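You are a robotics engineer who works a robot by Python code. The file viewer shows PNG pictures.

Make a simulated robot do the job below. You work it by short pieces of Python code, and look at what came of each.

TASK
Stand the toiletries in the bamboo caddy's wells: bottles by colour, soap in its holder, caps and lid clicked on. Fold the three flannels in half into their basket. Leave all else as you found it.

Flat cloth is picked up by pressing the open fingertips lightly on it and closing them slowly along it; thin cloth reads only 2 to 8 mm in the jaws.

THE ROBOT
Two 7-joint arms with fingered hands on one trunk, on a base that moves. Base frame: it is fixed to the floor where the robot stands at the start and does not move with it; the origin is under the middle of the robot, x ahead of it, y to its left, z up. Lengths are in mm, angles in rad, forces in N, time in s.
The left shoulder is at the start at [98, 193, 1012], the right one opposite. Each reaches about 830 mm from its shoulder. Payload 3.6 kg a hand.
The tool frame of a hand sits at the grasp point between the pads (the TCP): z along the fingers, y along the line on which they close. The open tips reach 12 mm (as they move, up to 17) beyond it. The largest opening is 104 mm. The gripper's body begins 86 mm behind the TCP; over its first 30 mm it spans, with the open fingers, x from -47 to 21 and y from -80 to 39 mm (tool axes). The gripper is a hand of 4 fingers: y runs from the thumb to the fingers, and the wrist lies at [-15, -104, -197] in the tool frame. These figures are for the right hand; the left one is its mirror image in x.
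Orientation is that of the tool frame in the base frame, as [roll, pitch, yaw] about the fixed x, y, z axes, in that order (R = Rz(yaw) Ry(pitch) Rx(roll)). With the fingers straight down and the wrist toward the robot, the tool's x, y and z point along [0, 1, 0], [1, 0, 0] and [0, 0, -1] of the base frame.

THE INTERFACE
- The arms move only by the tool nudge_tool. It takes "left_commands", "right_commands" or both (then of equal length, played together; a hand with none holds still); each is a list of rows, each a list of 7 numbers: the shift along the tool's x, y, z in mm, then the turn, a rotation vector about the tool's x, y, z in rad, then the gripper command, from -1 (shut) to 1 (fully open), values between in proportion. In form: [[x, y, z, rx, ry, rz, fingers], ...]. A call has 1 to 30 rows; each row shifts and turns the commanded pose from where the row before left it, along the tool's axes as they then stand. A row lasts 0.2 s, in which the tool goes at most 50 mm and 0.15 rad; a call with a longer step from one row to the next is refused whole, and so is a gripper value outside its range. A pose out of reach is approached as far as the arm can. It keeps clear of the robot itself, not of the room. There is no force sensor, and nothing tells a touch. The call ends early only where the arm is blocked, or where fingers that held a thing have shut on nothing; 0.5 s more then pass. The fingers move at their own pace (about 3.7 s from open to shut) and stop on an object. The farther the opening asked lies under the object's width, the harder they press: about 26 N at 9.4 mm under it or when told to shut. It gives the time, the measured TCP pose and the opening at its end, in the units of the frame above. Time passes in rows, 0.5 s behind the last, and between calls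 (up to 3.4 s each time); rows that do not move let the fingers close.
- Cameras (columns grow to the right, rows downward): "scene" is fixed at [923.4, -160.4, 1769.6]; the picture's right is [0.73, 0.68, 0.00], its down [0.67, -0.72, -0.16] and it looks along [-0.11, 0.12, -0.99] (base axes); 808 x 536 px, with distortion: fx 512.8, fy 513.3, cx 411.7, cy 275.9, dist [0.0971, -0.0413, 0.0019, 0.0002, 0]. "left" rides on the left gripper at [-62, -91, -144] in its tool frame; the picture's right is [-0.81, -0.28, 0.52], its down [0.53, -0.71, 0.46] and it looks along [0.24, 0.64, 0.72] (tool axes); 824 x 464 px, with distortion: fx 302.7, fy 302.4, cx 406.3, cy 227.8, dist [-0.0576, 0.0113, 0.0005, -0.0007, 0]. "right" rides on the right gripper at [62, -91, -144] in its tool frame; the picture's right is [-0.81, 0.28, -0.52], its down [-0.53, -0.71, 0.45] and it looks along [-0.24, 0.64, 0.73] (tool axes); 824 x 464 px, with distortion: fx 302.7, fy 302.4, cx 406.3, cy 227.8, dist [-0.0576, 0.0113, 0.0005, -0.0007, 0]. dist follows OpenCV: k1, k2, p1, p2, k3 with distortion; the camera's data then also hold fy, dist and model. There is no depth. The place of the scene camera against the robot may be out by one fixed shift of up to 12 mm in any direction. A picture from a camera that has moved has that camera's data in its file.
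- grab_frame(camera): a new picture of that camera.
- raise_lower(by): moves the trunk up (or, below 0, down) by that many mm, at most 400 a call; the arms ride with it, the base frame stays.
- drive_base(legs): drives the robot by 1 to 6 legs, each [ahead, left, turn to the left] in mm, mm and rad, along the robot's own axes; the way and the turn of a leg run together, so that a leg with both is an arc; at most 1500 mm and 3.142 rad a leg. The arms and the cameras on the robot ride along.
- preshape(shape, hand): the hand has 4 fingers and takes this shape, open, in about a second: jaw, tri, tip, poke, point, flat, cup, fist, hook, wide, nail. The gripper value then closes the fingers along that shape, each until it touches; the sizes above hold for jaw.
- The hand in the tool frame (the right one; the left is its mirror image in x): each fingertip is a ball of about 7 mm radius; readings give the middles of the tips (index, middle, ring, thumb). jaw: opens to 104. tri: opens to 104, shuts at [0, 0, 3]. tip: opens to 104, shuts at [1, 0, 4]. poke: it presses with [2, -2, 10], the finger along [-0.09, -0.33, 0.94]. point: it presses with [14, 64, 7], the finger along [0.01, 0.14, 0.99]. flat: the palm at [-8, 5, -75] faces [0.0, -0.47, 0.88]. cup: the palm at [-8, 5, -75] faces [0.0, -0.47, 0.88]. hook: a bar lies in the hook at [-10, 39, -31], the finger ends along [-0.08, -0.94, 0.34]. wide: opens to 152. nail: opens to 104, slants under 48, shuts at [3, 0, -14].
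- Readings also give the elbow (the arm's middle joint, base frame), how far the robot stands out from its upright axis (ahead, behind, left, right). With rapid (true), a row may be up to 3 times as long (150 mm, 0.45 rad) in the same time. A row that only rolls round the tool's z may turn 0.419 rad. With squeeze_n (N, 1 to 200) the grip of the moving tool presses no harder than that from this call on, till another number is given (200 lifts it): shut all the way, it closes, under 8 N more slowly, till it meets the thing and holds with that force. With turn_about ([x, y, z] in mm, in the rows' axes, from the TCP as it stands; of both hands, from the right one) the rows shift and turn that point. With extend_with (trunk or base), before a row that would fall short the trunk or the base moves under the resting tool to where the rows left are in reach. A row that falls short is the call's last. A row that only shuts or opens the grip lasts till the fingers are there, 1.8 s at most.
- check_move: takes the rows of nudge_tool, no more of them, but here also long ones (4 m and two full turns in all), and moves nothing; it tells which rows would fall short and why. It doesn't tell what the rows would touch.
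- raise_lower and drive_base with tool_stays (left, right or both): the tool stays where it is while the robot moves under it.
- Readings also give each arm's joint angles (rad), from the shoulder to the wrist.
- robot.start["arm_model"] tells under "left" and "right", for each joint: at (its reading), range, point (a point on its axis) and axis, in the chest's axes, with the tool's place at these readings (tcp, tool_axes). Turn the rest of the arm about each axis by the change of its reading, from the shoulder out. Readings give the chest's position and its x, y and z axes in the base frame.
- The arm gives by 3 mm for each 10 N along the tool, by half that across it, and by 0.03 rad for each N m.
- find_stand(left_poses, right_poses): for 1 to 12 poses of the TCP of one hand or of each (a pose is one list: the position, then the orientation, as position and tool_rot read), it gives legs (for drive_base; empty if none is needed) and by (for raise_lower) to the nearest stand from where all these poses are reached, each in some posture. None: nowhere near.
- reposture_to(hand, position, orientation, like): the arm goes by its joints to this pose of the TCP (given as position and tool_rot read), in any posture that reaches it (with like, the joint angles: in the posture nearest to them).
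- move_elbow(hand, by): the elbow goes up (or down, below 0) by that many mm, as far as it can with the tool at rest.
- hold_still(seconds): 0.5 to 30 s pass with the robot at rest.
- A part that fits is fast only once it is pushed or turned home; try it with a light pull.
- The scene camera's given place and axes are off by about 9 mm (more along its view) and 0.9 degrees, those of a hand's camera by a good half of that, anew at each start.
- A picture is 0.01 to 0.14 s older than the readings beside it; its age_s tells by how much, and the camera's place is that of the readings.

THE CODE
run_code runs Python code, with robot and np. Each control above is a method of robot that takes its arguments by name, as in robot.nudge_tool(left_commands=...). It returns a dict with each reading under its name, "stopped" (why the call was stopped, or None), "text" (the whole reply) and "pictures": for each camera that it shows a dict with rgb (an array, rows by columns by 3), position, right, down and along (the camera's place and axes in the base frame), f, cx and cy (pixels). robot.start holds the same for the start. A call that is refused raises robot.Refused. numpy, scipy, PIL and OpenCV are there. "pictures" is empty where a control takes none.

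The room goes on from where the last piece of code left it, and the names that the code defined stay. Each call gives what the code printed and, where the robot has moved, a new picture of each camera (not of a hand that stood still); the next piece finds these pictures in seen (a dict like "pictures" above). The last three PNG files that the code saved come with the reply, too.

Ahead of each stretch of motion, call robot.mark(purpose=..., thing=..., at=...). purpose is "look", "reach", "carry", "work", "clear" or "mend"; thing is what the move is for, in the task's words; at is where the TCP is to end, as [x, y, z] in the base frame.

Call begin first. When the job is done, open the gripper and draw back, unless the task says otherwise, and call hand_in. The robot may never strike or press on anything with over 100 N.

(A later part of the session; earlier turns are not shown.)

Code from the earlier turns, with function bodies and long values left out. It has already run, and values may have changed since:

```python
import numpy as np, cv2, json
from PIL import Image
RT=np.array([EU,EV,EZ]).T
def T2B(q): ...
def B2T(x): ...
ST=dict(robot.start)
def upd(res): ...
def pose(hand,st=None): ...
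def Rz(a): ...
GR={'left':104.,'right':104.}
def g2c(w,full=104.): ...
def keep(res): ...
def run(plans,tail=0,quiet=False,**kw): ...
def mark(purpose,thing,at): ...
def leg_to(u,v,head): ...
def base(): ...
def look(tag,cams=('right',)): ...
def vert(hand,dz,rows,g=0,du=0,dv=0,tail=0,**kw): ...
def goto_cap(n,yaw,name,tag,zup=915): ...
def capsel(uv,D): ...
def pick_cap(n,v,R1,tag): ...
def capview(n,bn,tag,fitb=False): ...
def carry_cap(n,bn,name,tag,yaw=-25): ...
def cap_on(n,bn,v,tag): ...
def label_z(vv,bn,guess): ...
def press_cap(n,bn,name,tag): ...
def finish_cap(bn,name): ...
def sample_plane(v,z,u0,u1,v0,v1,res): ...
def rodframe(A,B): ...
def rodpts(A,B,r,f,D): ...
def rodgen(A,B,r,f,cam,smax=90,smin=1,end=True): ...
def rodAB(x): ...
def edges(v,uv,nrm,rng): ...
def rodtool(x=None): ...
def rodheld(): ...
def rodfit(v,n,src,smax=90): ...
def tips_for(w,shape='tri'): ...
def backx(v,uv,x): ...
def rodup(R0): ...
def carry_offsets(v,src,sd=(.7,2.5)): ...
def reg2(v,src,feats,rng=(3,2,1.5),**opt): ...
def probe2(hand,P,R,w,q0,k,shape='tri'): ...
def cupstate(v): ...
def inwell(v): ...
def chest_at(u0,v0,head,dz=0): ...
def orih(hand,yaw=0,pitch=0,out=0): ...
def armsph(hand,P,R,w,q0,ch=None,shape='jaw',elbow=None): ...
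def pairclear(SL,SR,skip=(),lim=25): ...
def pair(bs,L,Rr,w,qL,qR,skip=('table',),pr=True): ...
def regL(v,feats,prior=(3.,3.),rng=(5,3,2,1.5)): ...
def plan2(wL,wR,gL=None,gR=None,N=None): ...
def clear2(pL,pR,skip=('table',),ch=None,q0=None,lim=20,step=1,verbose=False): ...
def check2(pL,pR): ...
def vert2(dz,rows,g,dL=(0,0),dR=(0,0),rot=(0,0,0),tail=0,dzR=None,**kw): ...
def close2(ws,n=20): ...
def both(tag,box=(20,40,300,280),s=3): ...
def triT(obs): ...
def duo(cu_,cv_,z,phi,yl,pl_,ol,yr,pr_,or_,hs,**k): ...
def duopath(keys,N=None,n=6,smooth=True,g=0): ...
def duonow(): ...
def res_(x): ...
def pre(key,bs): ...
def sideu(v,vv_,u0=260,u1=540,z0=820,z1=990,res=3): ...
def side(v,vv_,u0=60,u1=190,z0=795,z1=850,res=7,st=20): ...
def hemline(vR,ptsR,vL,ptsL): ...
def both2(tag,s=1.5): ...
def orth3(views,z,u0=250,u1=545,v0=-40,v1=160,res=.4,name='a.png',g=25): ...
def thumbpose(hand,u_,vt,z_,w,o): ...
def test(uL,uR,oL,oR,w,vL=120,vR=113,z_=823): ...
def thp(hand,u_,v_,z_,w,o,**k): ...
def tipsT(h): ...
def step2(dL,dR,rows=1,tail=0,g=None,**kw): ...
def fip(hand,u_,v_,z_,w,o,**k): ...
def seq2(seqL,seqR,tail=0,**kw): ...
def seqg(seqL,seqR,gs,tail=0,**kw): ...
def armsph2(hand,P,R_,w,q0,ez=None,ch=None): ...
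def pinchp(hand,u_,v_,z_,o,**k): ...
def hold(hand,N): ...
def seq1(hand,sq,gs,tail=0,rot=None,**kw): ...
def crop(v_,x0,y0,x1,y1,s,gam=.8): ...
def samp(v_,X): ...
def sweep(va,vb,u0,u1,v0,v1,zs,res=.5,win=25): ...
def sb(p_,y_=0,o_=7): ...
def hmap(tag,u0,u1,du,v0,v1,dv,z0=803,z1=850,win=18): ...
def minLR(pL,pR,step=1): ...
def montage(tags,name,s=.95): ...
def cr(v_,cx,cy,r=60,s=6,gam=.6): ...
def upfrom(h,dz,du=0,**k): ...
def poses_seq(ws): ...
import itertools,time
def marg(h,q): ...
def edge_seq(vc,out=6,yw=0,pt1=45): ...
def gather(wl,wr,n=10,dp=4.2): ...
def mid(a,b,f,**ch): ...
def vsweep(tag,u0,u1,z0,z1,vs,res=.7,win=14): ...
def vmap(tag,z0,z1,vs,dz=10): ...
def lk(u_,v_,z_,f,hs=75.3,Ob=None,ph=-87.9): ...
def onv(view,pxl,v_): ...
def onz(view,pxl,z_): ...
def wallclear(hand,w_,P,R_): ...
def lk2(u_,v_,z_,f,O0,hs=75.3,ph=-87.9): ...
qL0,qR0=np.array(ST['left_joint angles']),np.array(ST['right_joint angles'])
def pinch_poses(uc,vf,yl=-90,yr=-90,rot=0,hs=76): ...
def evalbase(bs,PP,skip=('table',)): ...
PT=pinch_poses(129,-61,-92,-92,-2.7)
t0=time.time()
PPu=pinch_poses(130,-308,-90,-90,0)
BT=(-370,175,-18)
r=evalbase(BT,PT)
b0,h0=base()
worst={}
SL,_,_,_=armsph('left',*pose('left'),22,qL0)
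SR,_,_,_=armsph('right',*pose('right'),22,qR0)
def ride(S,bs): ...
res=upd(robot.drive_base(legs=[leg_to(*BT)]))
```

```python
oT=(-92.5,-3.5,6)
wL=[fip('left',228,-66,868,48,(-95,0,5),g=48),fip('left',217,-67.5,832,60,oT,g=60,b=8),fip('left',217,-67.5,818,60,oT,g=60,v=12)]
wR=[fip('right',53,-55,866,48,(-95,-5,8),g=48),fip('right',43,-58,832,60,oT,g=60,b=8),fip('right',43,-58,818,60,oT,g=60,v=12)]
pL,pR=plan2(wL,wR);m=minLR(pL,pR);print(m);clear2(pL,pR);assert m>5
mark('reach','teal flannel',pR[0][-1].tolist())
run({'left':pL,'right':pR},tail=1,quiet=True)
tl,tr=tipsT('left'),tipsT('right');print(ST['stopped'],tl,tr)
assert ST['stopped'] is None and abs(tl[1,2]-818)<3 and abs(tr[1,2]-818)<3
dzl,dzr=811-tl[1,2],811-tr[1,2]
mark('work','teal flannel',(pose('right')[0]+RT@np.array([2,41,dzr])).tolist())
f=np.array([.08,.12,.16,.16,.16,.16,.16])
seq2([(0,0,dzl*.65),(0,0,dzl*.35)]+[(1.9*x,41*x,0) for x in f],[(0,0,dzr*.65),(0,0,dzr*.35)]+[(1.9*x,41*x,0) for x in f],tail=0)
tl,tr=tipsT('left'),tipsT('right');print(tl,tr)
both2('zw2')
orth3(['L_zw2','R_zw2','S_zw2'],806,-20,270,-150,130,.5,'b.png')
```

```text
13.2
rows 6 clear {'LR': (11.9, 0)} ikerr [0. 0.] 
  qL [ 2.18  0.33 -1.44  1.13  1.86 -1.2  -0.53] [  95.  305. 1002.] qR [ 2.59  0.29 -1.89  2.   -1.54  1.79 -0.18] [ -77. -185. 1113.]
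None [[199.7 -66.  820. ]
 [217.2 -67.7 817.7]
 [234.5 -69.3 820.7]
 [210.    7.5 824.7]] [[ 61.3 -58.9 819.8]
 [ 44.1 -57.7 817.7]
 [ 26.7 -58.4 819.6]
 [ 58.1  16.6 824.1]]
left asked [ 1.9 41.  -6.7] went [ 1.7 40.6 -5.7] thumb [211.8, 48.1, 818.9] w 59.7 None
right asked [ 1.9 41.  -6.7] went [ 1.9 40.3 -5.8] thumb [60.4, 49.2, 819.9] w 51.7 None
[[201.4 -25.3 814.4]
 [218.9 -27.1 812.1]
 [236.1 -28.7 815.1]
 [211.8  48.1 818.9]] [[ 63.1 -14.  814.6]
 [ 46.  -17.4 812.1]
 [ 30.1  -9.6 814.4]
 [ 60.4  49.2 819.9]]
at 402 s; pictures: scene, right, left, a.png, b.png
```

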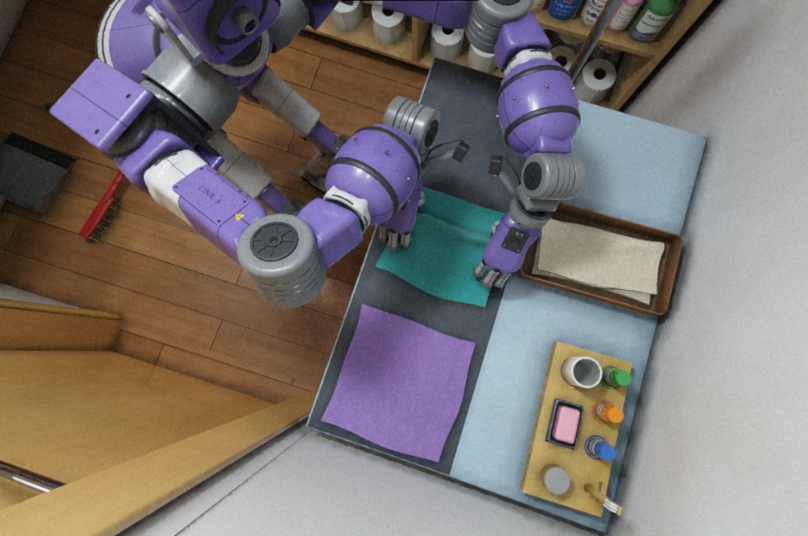

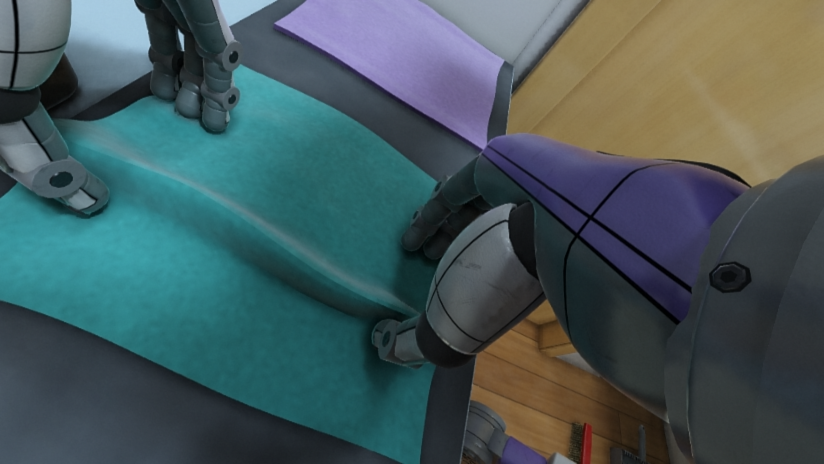

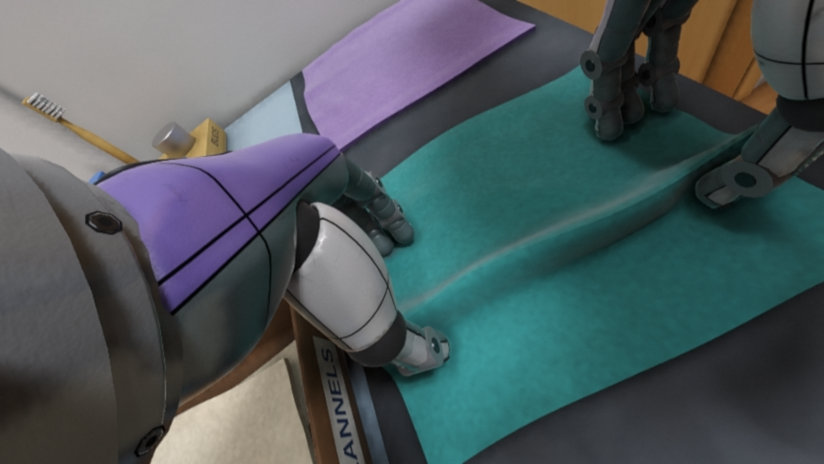

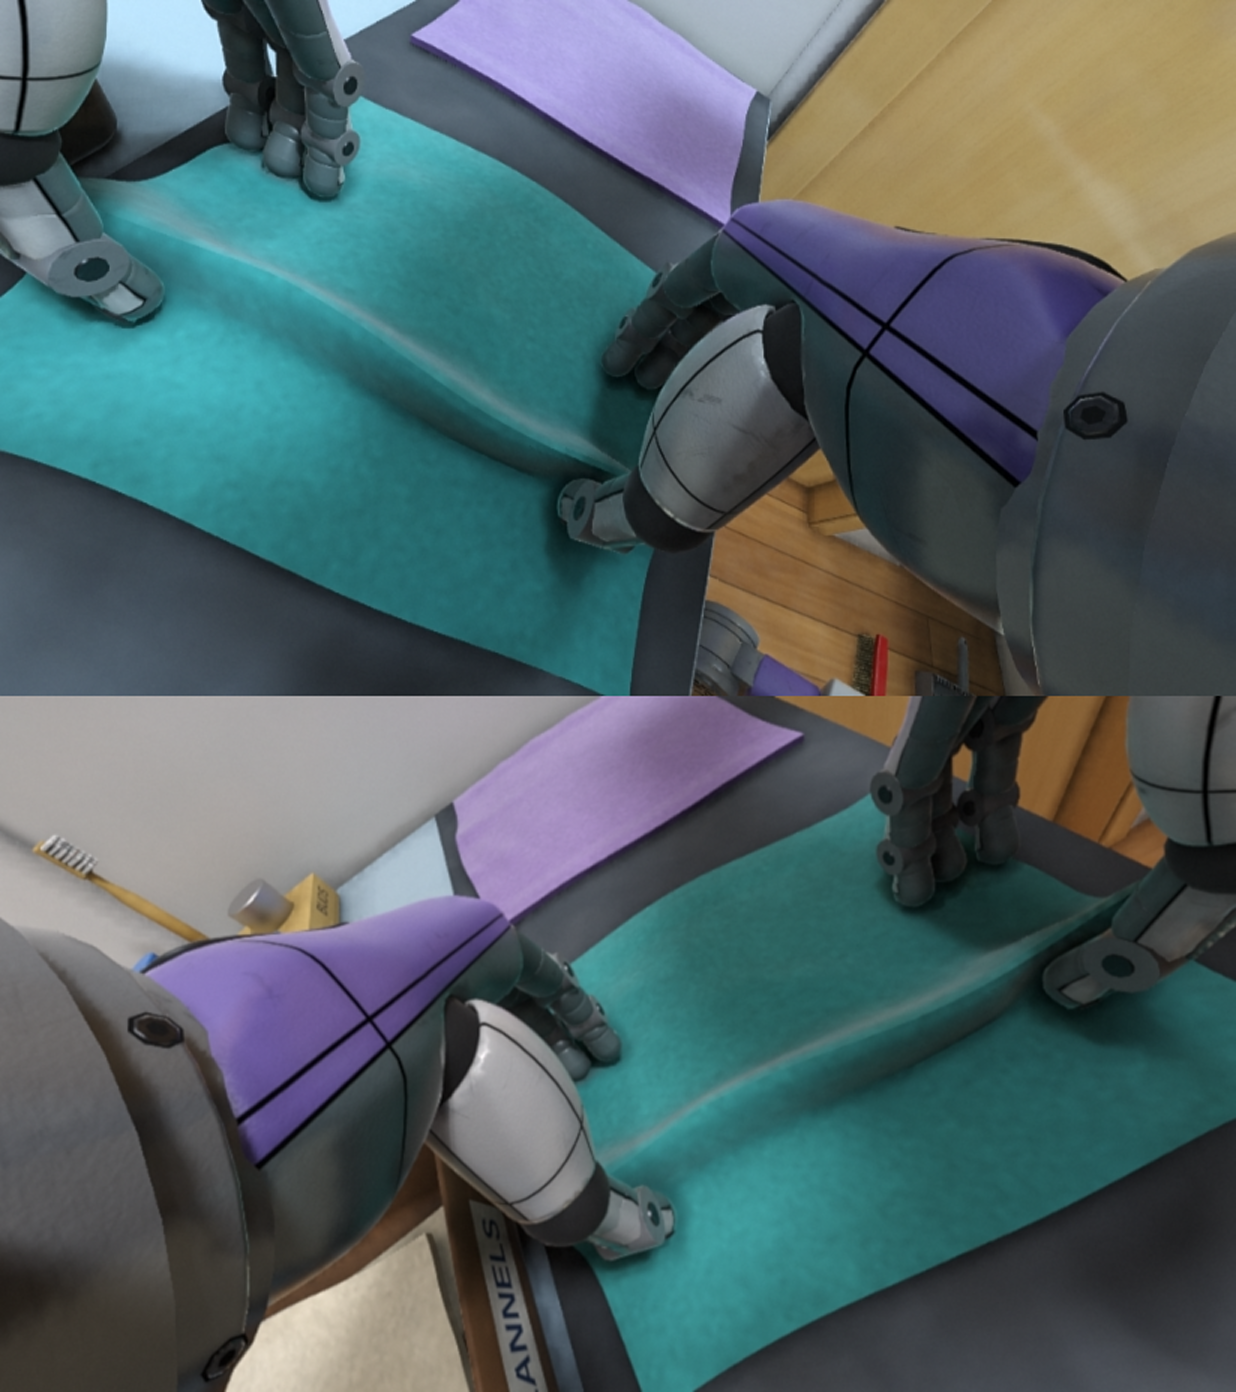

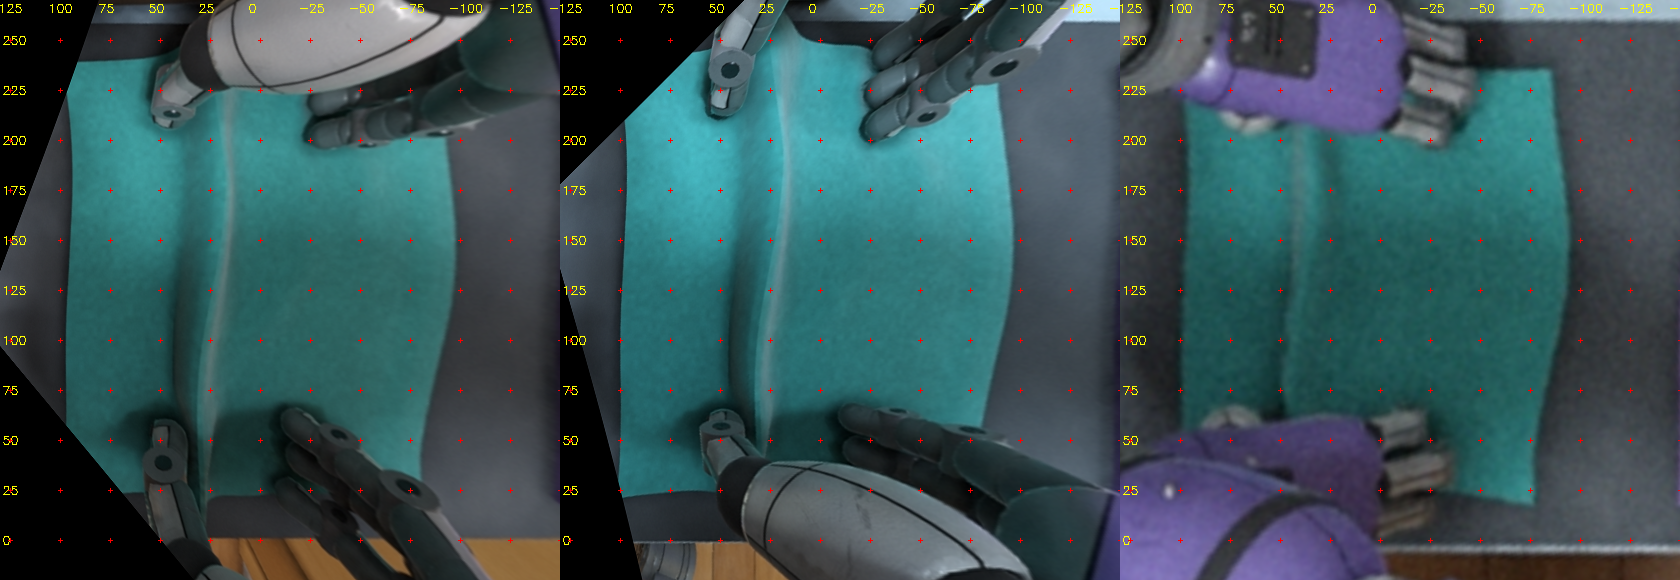

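```python
hmap('zw2',70,200,20,0,55,5,z0=798,z1=850,win=12)
def evalkeys(bs,keys,q0=None):
    PP=[]
    for k in keys:
        a,b_=duo(*k);a['g']=6;b_['g']=6;PP.append((a,b_))
    return evalbase(bs,PP)
for bs in [(-197,150,-3),(-197,110,-3),(-197,80,0),(-200,60,5),(-230,120,0),(-200,100,-8)]:
    for O_ in ([-89,5,-3,-88,-8,10],[-92,0,-3,-85,-14,10],[-92,12,-3,-85,-4,10]):
        r=evalkeys(bs,[(402,135,z_,-88,*O_,75.3) for z_ in (930,980)]+[(402,55,845,-88,*O_,75.3)])
        print(bs,O_,r[0],r[1],{k:v for k,v in r[2].items() if v<30},r[3][0])
```

```text
55    50    45    40    35    30    25    20    15    10     5     0
200  19/4  47/5   3/4  -2/4  46/4  40/4  17/4   8/7  49/7  48/8  36/7  30/8
180  36/4  49/4  41/6  46/5  -2/3  -2/4  -2/4  14/3  12/5  -2/5  49/3  27/3
160  -1/5  41/5  27/5  25/4   2/6   2/6  -2/3  11/4   1/5   1/4  -2/6  -2/5
140  49/8  43/8  -2/6  49/5  49/4  41/3  18/3   8/3   9/4   2/6  -2/3  45/4
120  16/6  16/6  -2/6  44/6  34/6  23/5  11/6   0/5  12/5  18/4  16/4  14/4
100  22/3   4/8  -2/5  37/4  27/5  14/5   4/4  18/3   4/2  34/3  34/2  39/3
 80  17/7   3/7  -2/6  36/7  23/6  12/7   1/7  42/5  37/2  26/4  41/6  18/5
(-197, 150, -3) [-89, 5, -3, -88, -8, 10] 0.0 0.02 {'LR': 5.1, 'Lback': 11.9, 'Lmop': 14.6, 'RbN': 18.3, 'LbF': 11.7, 'RbR': 25.5} [ 221.  370. 1049.]
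(-197, 150, -3) [-92, 0, -3, -85, -14, 10] 1.7 0.1 {'LR': -14.6, 'Lback': 6.4, 'RbN': 19.3, 'LbF': 12.0, 'RbR': 19.7} [ 221.  341. 1061.]
(-197, 150, -3) [-92, 12, -3, -85, -4, 10] 0.0 0.0 {'LR': 7.9, 'Lback': 3.7, 'Lmop': 10.1, 'RbN': 19.5, 'LbF': 12.5, 'RbR': 28.6} [ 222.  375. 1037.]
(-197, 110, -3) [-89, 5, -3, -88, -8, 10] 0.0 0.01 {'LR': 1.7, 'Lback': 11.9, 'Lmop': 27.1, 'RbN': 18.3, 'LbF': 11.7, 'RbR': 25.5} [ 217.  358. 1046.]
(-197, 110, -3) [-92, 0, -3, -85, -14, 10] 0.0 0.09 {'LR': -10.8, 'Lback': 6.4, 'RbN': 19.3, 'LbF': 12.0, 'RbR': 19.7} [ 220.  333. 1058.]
(-197, 110, -3) [-92, 12, -3, -85, -4, 10] 0.0 0.0 {'LR': 3.1, 'Lback': 3.7, 'Lmop': 24.8, 'RbN': 19.5, 'LbF': 12.5, 'RbR': 28.6} [ 218.  360. 1034.]
(-197, 80, 0) [-89, 5, -3, -88, -8, 10] 0.0 0.0 {'LR': -15.7, 'Lback': 11.9, 'RbN': 18.3, 'LbF': 11.7, 'RbR': 25.5} [ 208.  330. 1050.]
(-197, 80, 0) [-92, 0, -3, -85, -14, 10] 4.3 0.08 {'LR': -27.3, 'Lback': 6.4, 'RbN': 19.3, 'LbF': 12.0, 'RbR': 19.7} [ 210.  301. 1063.]
(-197, 80, 0) [-92, 12, -3, -85, -4, 10] 0.6 0.0 {'LR': -25.8, 'Lback': 3.7, 'RbN': 19.5, 'LbF': 12.5, 'RbR': 28.6} [ 209.  327. 1042.]
(-200, 60, 5) [-89, 5, -3, -88, -8, 10] 13.1 0.0 {'LR': -37.4, 'Lback': 12.8, 'RbN': 18.3, 'LbF': 11.7, 'RbR': 25.5} [ 190.  261. 1068.]
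(-200, 60, 5) [-92, 0, -3, -85, -14, 10] 19.7 0.06 {'LR': -30.4, 'Lback': 15.6, 'RbN': 19.3, 'LbF': 12.0, 'RbR': 19.7} [ 189.  253. 1073.]
(-200, 60, 5) [-92, 12, -3, -85, -4, 10] 16.7 0.0 {'LR': -32.9, 'Lback': 10.0, 'RbN': 19.5, 'LbF': 12.5, 'RbR': 28.6} [ 191.  273. 1059.]
(-230, 120, 0) [-89, 5, -3, -88, -8, 10] 24.7 0.02 {'LR': -34.3, 'Lback': 21.2, 'RbN': 18.3, 'LbF': 11.7, 'RbR': 25.5} [ 176.  287. 1067.]
(-230, 120, 0) [-92, 0, -3, -85, -14, 10] 32.3 0.1 {'LR': -23.4, 'Lback': 18.2, 'RbN': 19.3, 'LbF': 12.0, 'RbR': 19.7} [ 175.  279. 1072.]
(-230, 120, 0) [-92, 12, -3, -85, -4, 10] 26.8 0.0 {'LR': -24.1, 'Lback': 16.4, 'RbN': 19.5, 'LbF': 12.5, 'RbR': 28.6} [ 178.  299. 1058.]
(-200, 100, -8) [-89, 5, -3, -88, -8, 10] 0.0 0.02 {'LR': 7.9, 'Lback': 11.8, 'Lmop': 15.5, 'RbN': 18.3, 'LbF': 11.7, 'RbR': 25.5} [ 223.  368. 1040.]
(-200, 100, -8) [-92, 0, -3, -85, -14, 10] 0.0 0.1 {'LR': 4.8, 'Lback': 6.4, 'RbN': 19.3, 'LbF': 12.0, 'RbR': 19.7} [ 227.  348. 1051.]
(-200, 100, -8) [-92, 12, -3, -85, -4, 10] 0.0 0.0 {'LR': 12.6, 'Lback': 3.7, 'Lmop': 13.0, 'RbN': 19.5, 'LbF': 12.5, 'RbR': 28.6} [ 223.  371. 1027.]
at 402 s; pictures: none, as the robot has not moved
```

```python
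tl,tr=tipsT('left'),tipsT('right')
def revpath(h,t):
    u_,v_,z_=t[1];Y=-92.5
    return [fip(h,u_-.4,v_-9,z_,60,(Y,-15,6),g=58,v=9,b=3),fip(h,u_-1.6,v_-34,z_,54,(Y,-15,6),g=52,v=9,b=3),fip(h,u_-2,v_-43,z_,44,(Y,-7,6),g=44,v=8,b=2),fip(h,u_-2,v_-43.5,z_,42,(Y,2.5,6),g=42,v=5)]
GR['left']=60;GR['right']=58
pL,pR=plan2(revpath('left',tl),revpath('right',tr));m=minLR(pL,pR);print(m);clear2(pL,pR)
for pl,h in((pL,'left'),(pR,'right')):
    sx=11 if h=='left' else -11
    print([B2T(p_+R_@[sx,g_/2+7.3,4])[[1,2]].round(1).tolist() for p_,R_,g_ in zip(*pl)])
    print([B2T(p_+R_@[0,-g_/2-7.3,2.8])[[1,2]].round().tolist() for p_,R_,g_ in zip(*pl)])
```

```text
9.1
rows 12 clear {'LR': (9.1, 12)} ikerr [0. 0.] 
  qL [ 2.11  0.35 -1.38  1.17  1.85 -1.11 -0.55] [ 94. 314. 983.] qR [ 2.57  0.24 -1.94  1.97 -1.58  1.85 -0.16] [ -69. -173. 1106.]
[[-26.9, 812.3], [-28.3, 812.3], [-31.2, 812.2], [-34.1, 812.2], [-37.3, 812.3], [-44.7, 812.4], [-52.0, 812.4], [-59.4, 812.2], [-63.0, 812.4], [-68.2, 812.2], [-70.4, 812.1], [-70.6, 812.1], [-70.6, 812.1]]
[[48.0, 819.0], [46.0, 821.0], [42.0, 826.0], [37.0, 831.0], [32.0, 833.0], [23.0, 833.0], [14.0, 832.0], [5.0, 832.0], [-0.0, 829.0], [-9.0, 823.0], [-12.0, 818.0], [-13.0, 814.0], [-14.0, 812.0]]
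[[-16.6, 812.1], [-18.1, 812.1], [-21.2, 812.2], [-24.4, 812.2], [-27.7, 812.3], [-35.1, 812.4], [-42.4, 812.4], [-49.8, 812.2], [-53.4, 812.4], [-58.6, 812.2], [-60.7, 812.1], [-60.9, 812.1], [-60.9, 812.1]]
[[55.0, 819.0], [54.0, 821.0], [50.0, 826.0], [46.0, 831.0], [41.0, 833.0], [32.0, 833.0], [23.0, 832.0], [14.0, 832.0], [9.0, 829.0], [0.0, 823.0], [-4.0, 818.0], [-4.0, 814.0], [-5.0, 812.0]]
at 402 s; pictures: none, as the robot has not moved
```

```python
def revpath(h,t):
    u_,v_,z_=t[1];Y=-92.5
    return [fip(h,u_-.2,v_-5,z_,60,(Y,-17,6),g=58,v=9,b=2),fip(h,u_-1.6,v_-34,z_,54,(Y,-16,6),g=52,v=9,b=3),fip(h,u_-2,v_-43,z_,44,(Y,-7,6),g=44,v=8,b=2),fip(h,u_-2,v_-43.5,z_,42,(Y,2.5,6),g=42,v=5)]
pL,pR=plan2(revpath('left',tl),revpath('right',tr));m=minLR(pL,pR);assert m>5
mark('mend','teal flannel',pR[0][-1].tolist())
run({'left':pL,'right':pR},tail=0,quiet=True)
tl,tr=tipsT('left'),tipsT('right');print(ST['stopped'],tl,tr,ST['left_grip_width'],ST['right_grip_width'])
both2('zw3')
orth3(['L_zw3','R_zw3','S_zw3'],806,-20,270,-150,130,.5,'b.png')
```

```text
None [[200.7 -68.6 814.6]
 [218.5 -69.  812.1]
 [233.9 -70.1 815. ]
 [209.  -11.2 813. ]] [[ 61.2 -60.7 814.5]
 [ 44.2 -59.9 813.7]
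 [ 27.7 -59.3 815.5]
 [ 58.1  -2.7 812.9]] 43.7 42.7
at 405 s; pictures: scene, right, left, a.png, b.png
```

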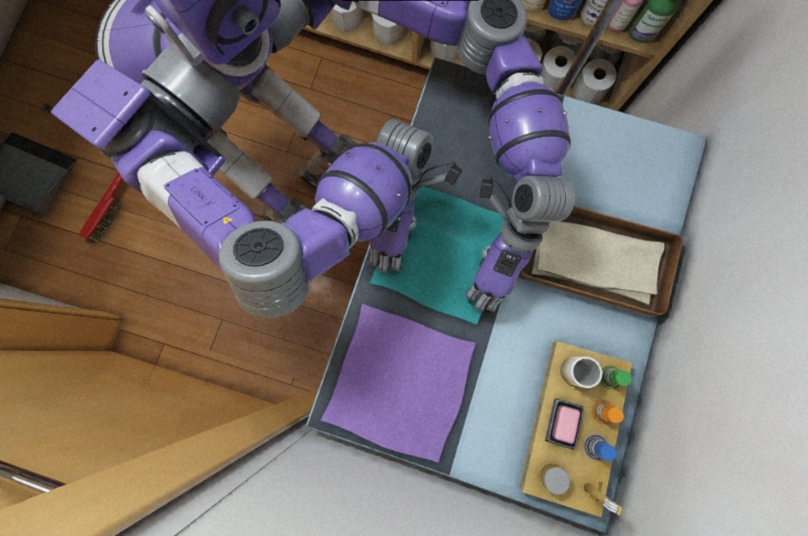

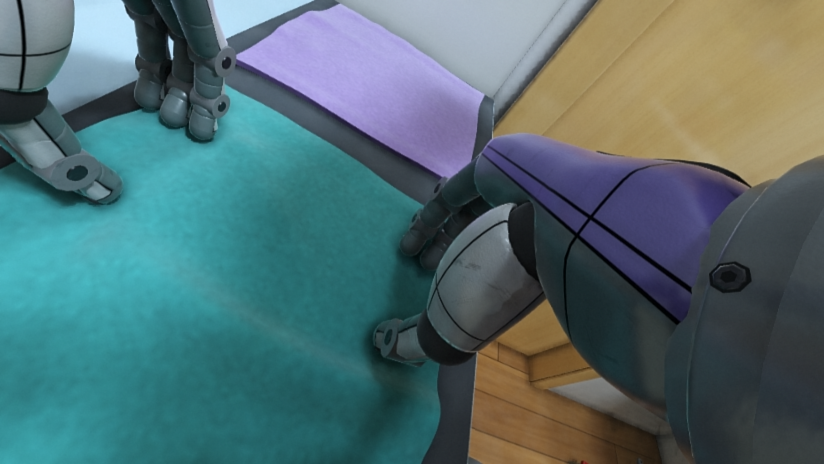

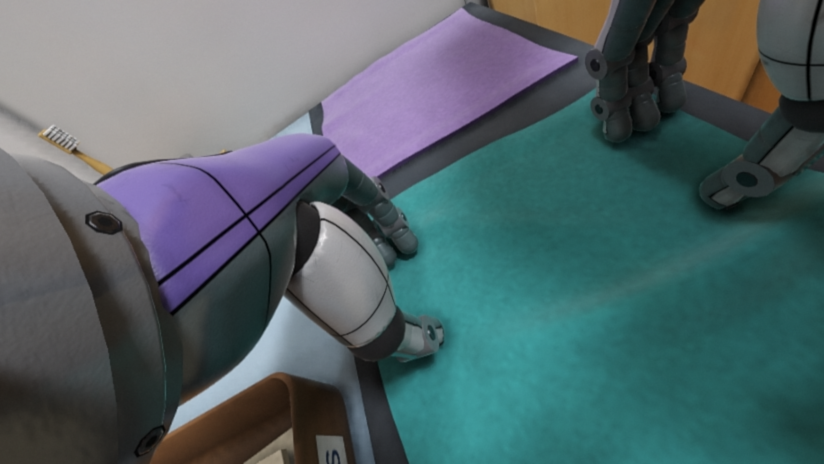

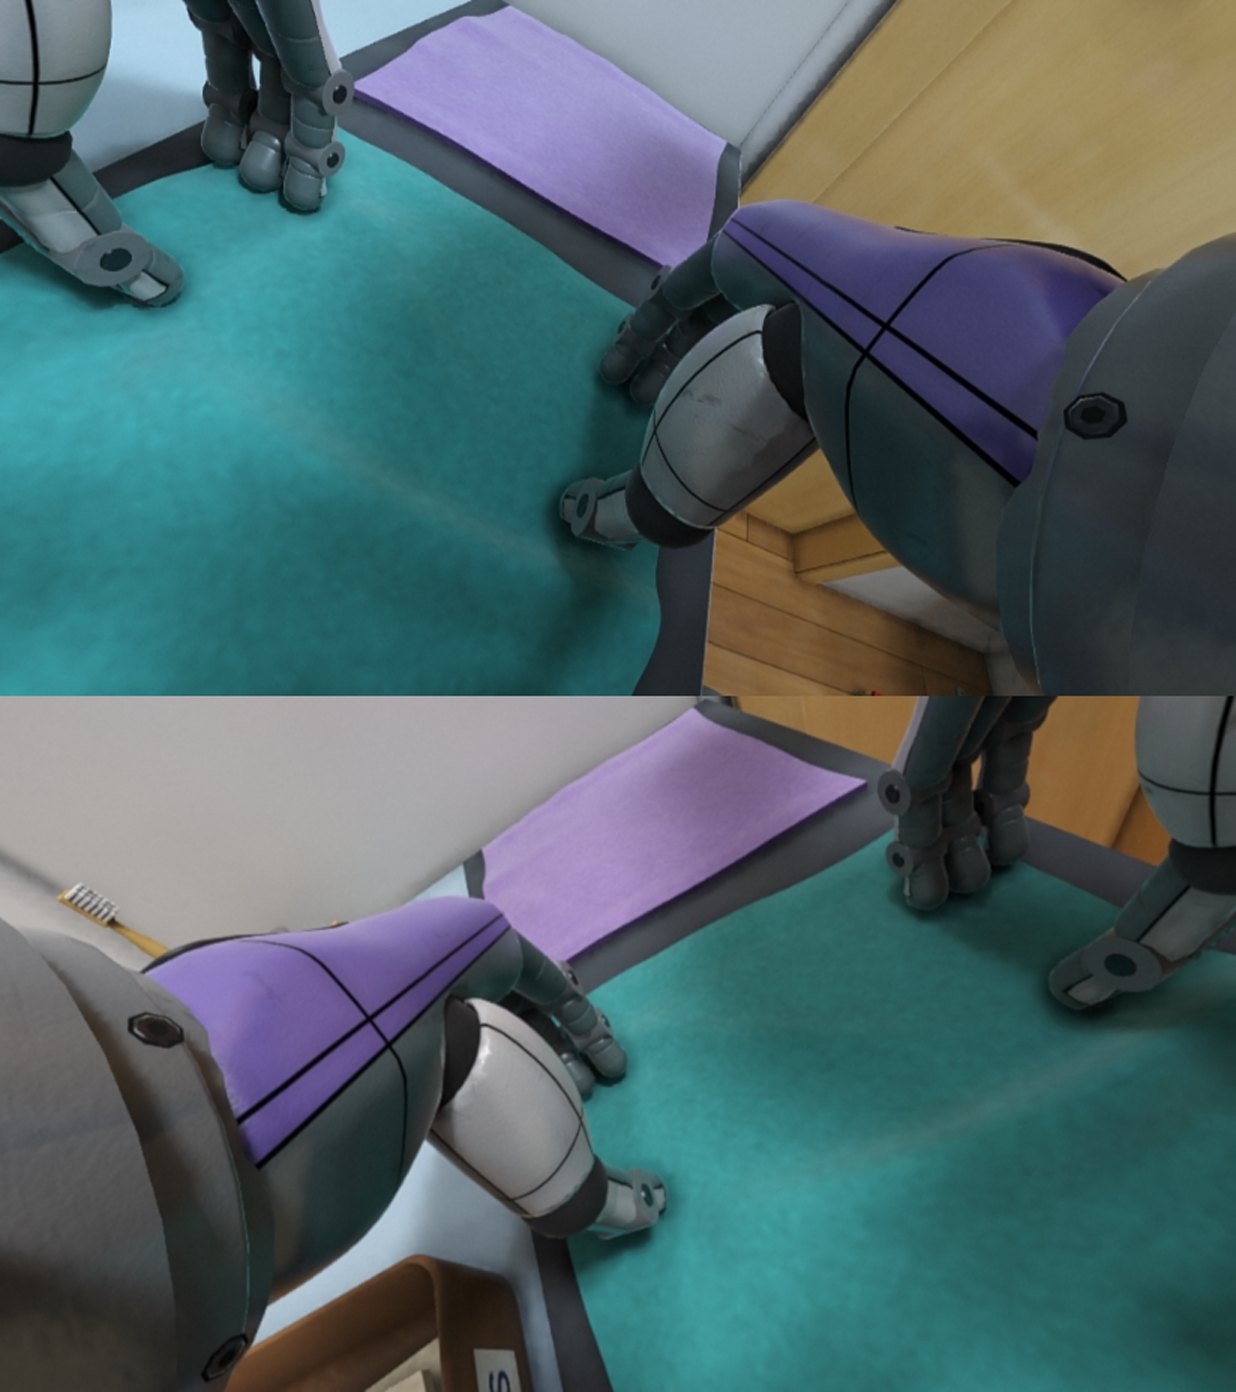

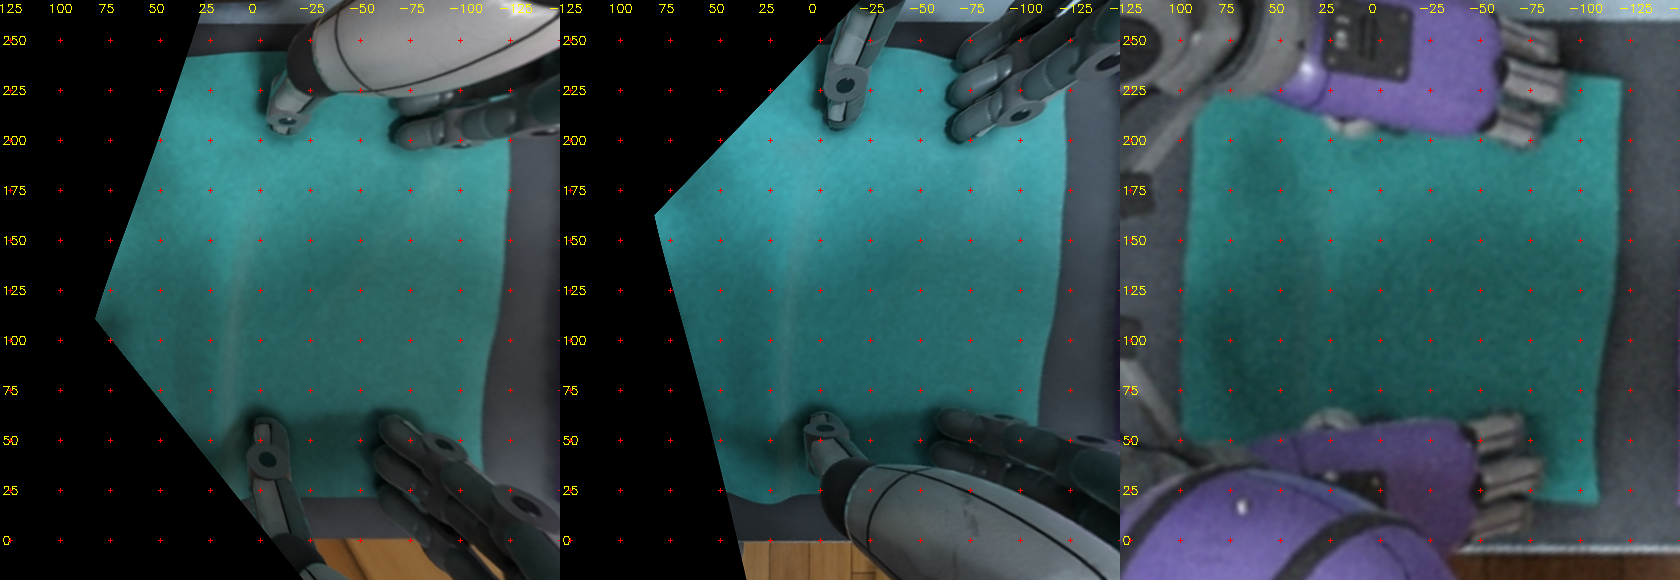

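```python
mark('work','teal flannel',T2B([55,-5,816]).tolist())
GR['left']=GR['right']=42
seq2([(0,0,4),(.3,5,2),(.2,5,-2),(0,0,-4.3)],[(0,0,4),(.3,6,2),(.3,6,-2),(0,0,-4.8)],tail=0)
print(tipsT('left'));print(tipsT('right'))
def onesided(w0,w1,n):
    ws=np.linspace(w0,w1,n+1)[1:];dy=-(w0-w1)/2/n
    rows=[[0,dy,0,0,0,0,g2c(w)] for w in ws]+[[0,0,0,0,0,0,g2c(w1)]]
    res=upd(robot.nudge_tool(left_commands=rows,right_commands=rows,squeeze_n=20));keep(res);GR['left']=GR['right']=w1
    print(res['stopped'],ST['left_grip_width'],ST['right_grip_width']);print(tipsT('left'));print(tipsT('right'))
onesided(42,18,8)
both2('zw4')
orth3(['L_zw4','R_zw4','S_zw4'],806,-20,270,-150,130,.5,'b.png')
a1=crop('R_zw4',60,80,300,240,5,.6);a2=crop('L_zw4',540,70,780,230,5,.6)
Image.fromarray(np.concatenate([a1,a2],0)).save('c.png')
```

```text
left asked [ 0.5 10.  -0.3] went [ 0.6  9.2 -0.2] thumb [209.6, -2.9, 812.8] w 43.2 None
right asked [ 0.6 12.  -0.8] went [ 0.5 11.4 -0.6] thumb [59.6, 5.4, 812.6] w 41.7 None
[[201.3 -59.4 814.4]
 [217.6 -61.7 812.8]
 [234.5 -61.  814.8]
 [209.6  -2.9 812.8]]
[[ 61.7 -49.2 813.9]
 [ 43.9 -49.  812.9]
 [ 27.9 -47.5 815.3]
 [ 59.6   5.4 812.6]]
None 16.2 13.8
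[[201.8 -33.1 815. ]
 [218.  -37.2 812.9]
 [235.  -33.9 814.3]
 [208.1 -16.  817. ]]
[[ 62.  -21.4 814.2]
 [ 45.4 -22.4 811.8]
 [ 29.2 -23.7 813.3]
 [ 57.6  -2.2 814.3]]
at 409 s; pictures: scene, right, left, a.png, b.png, c.png
```

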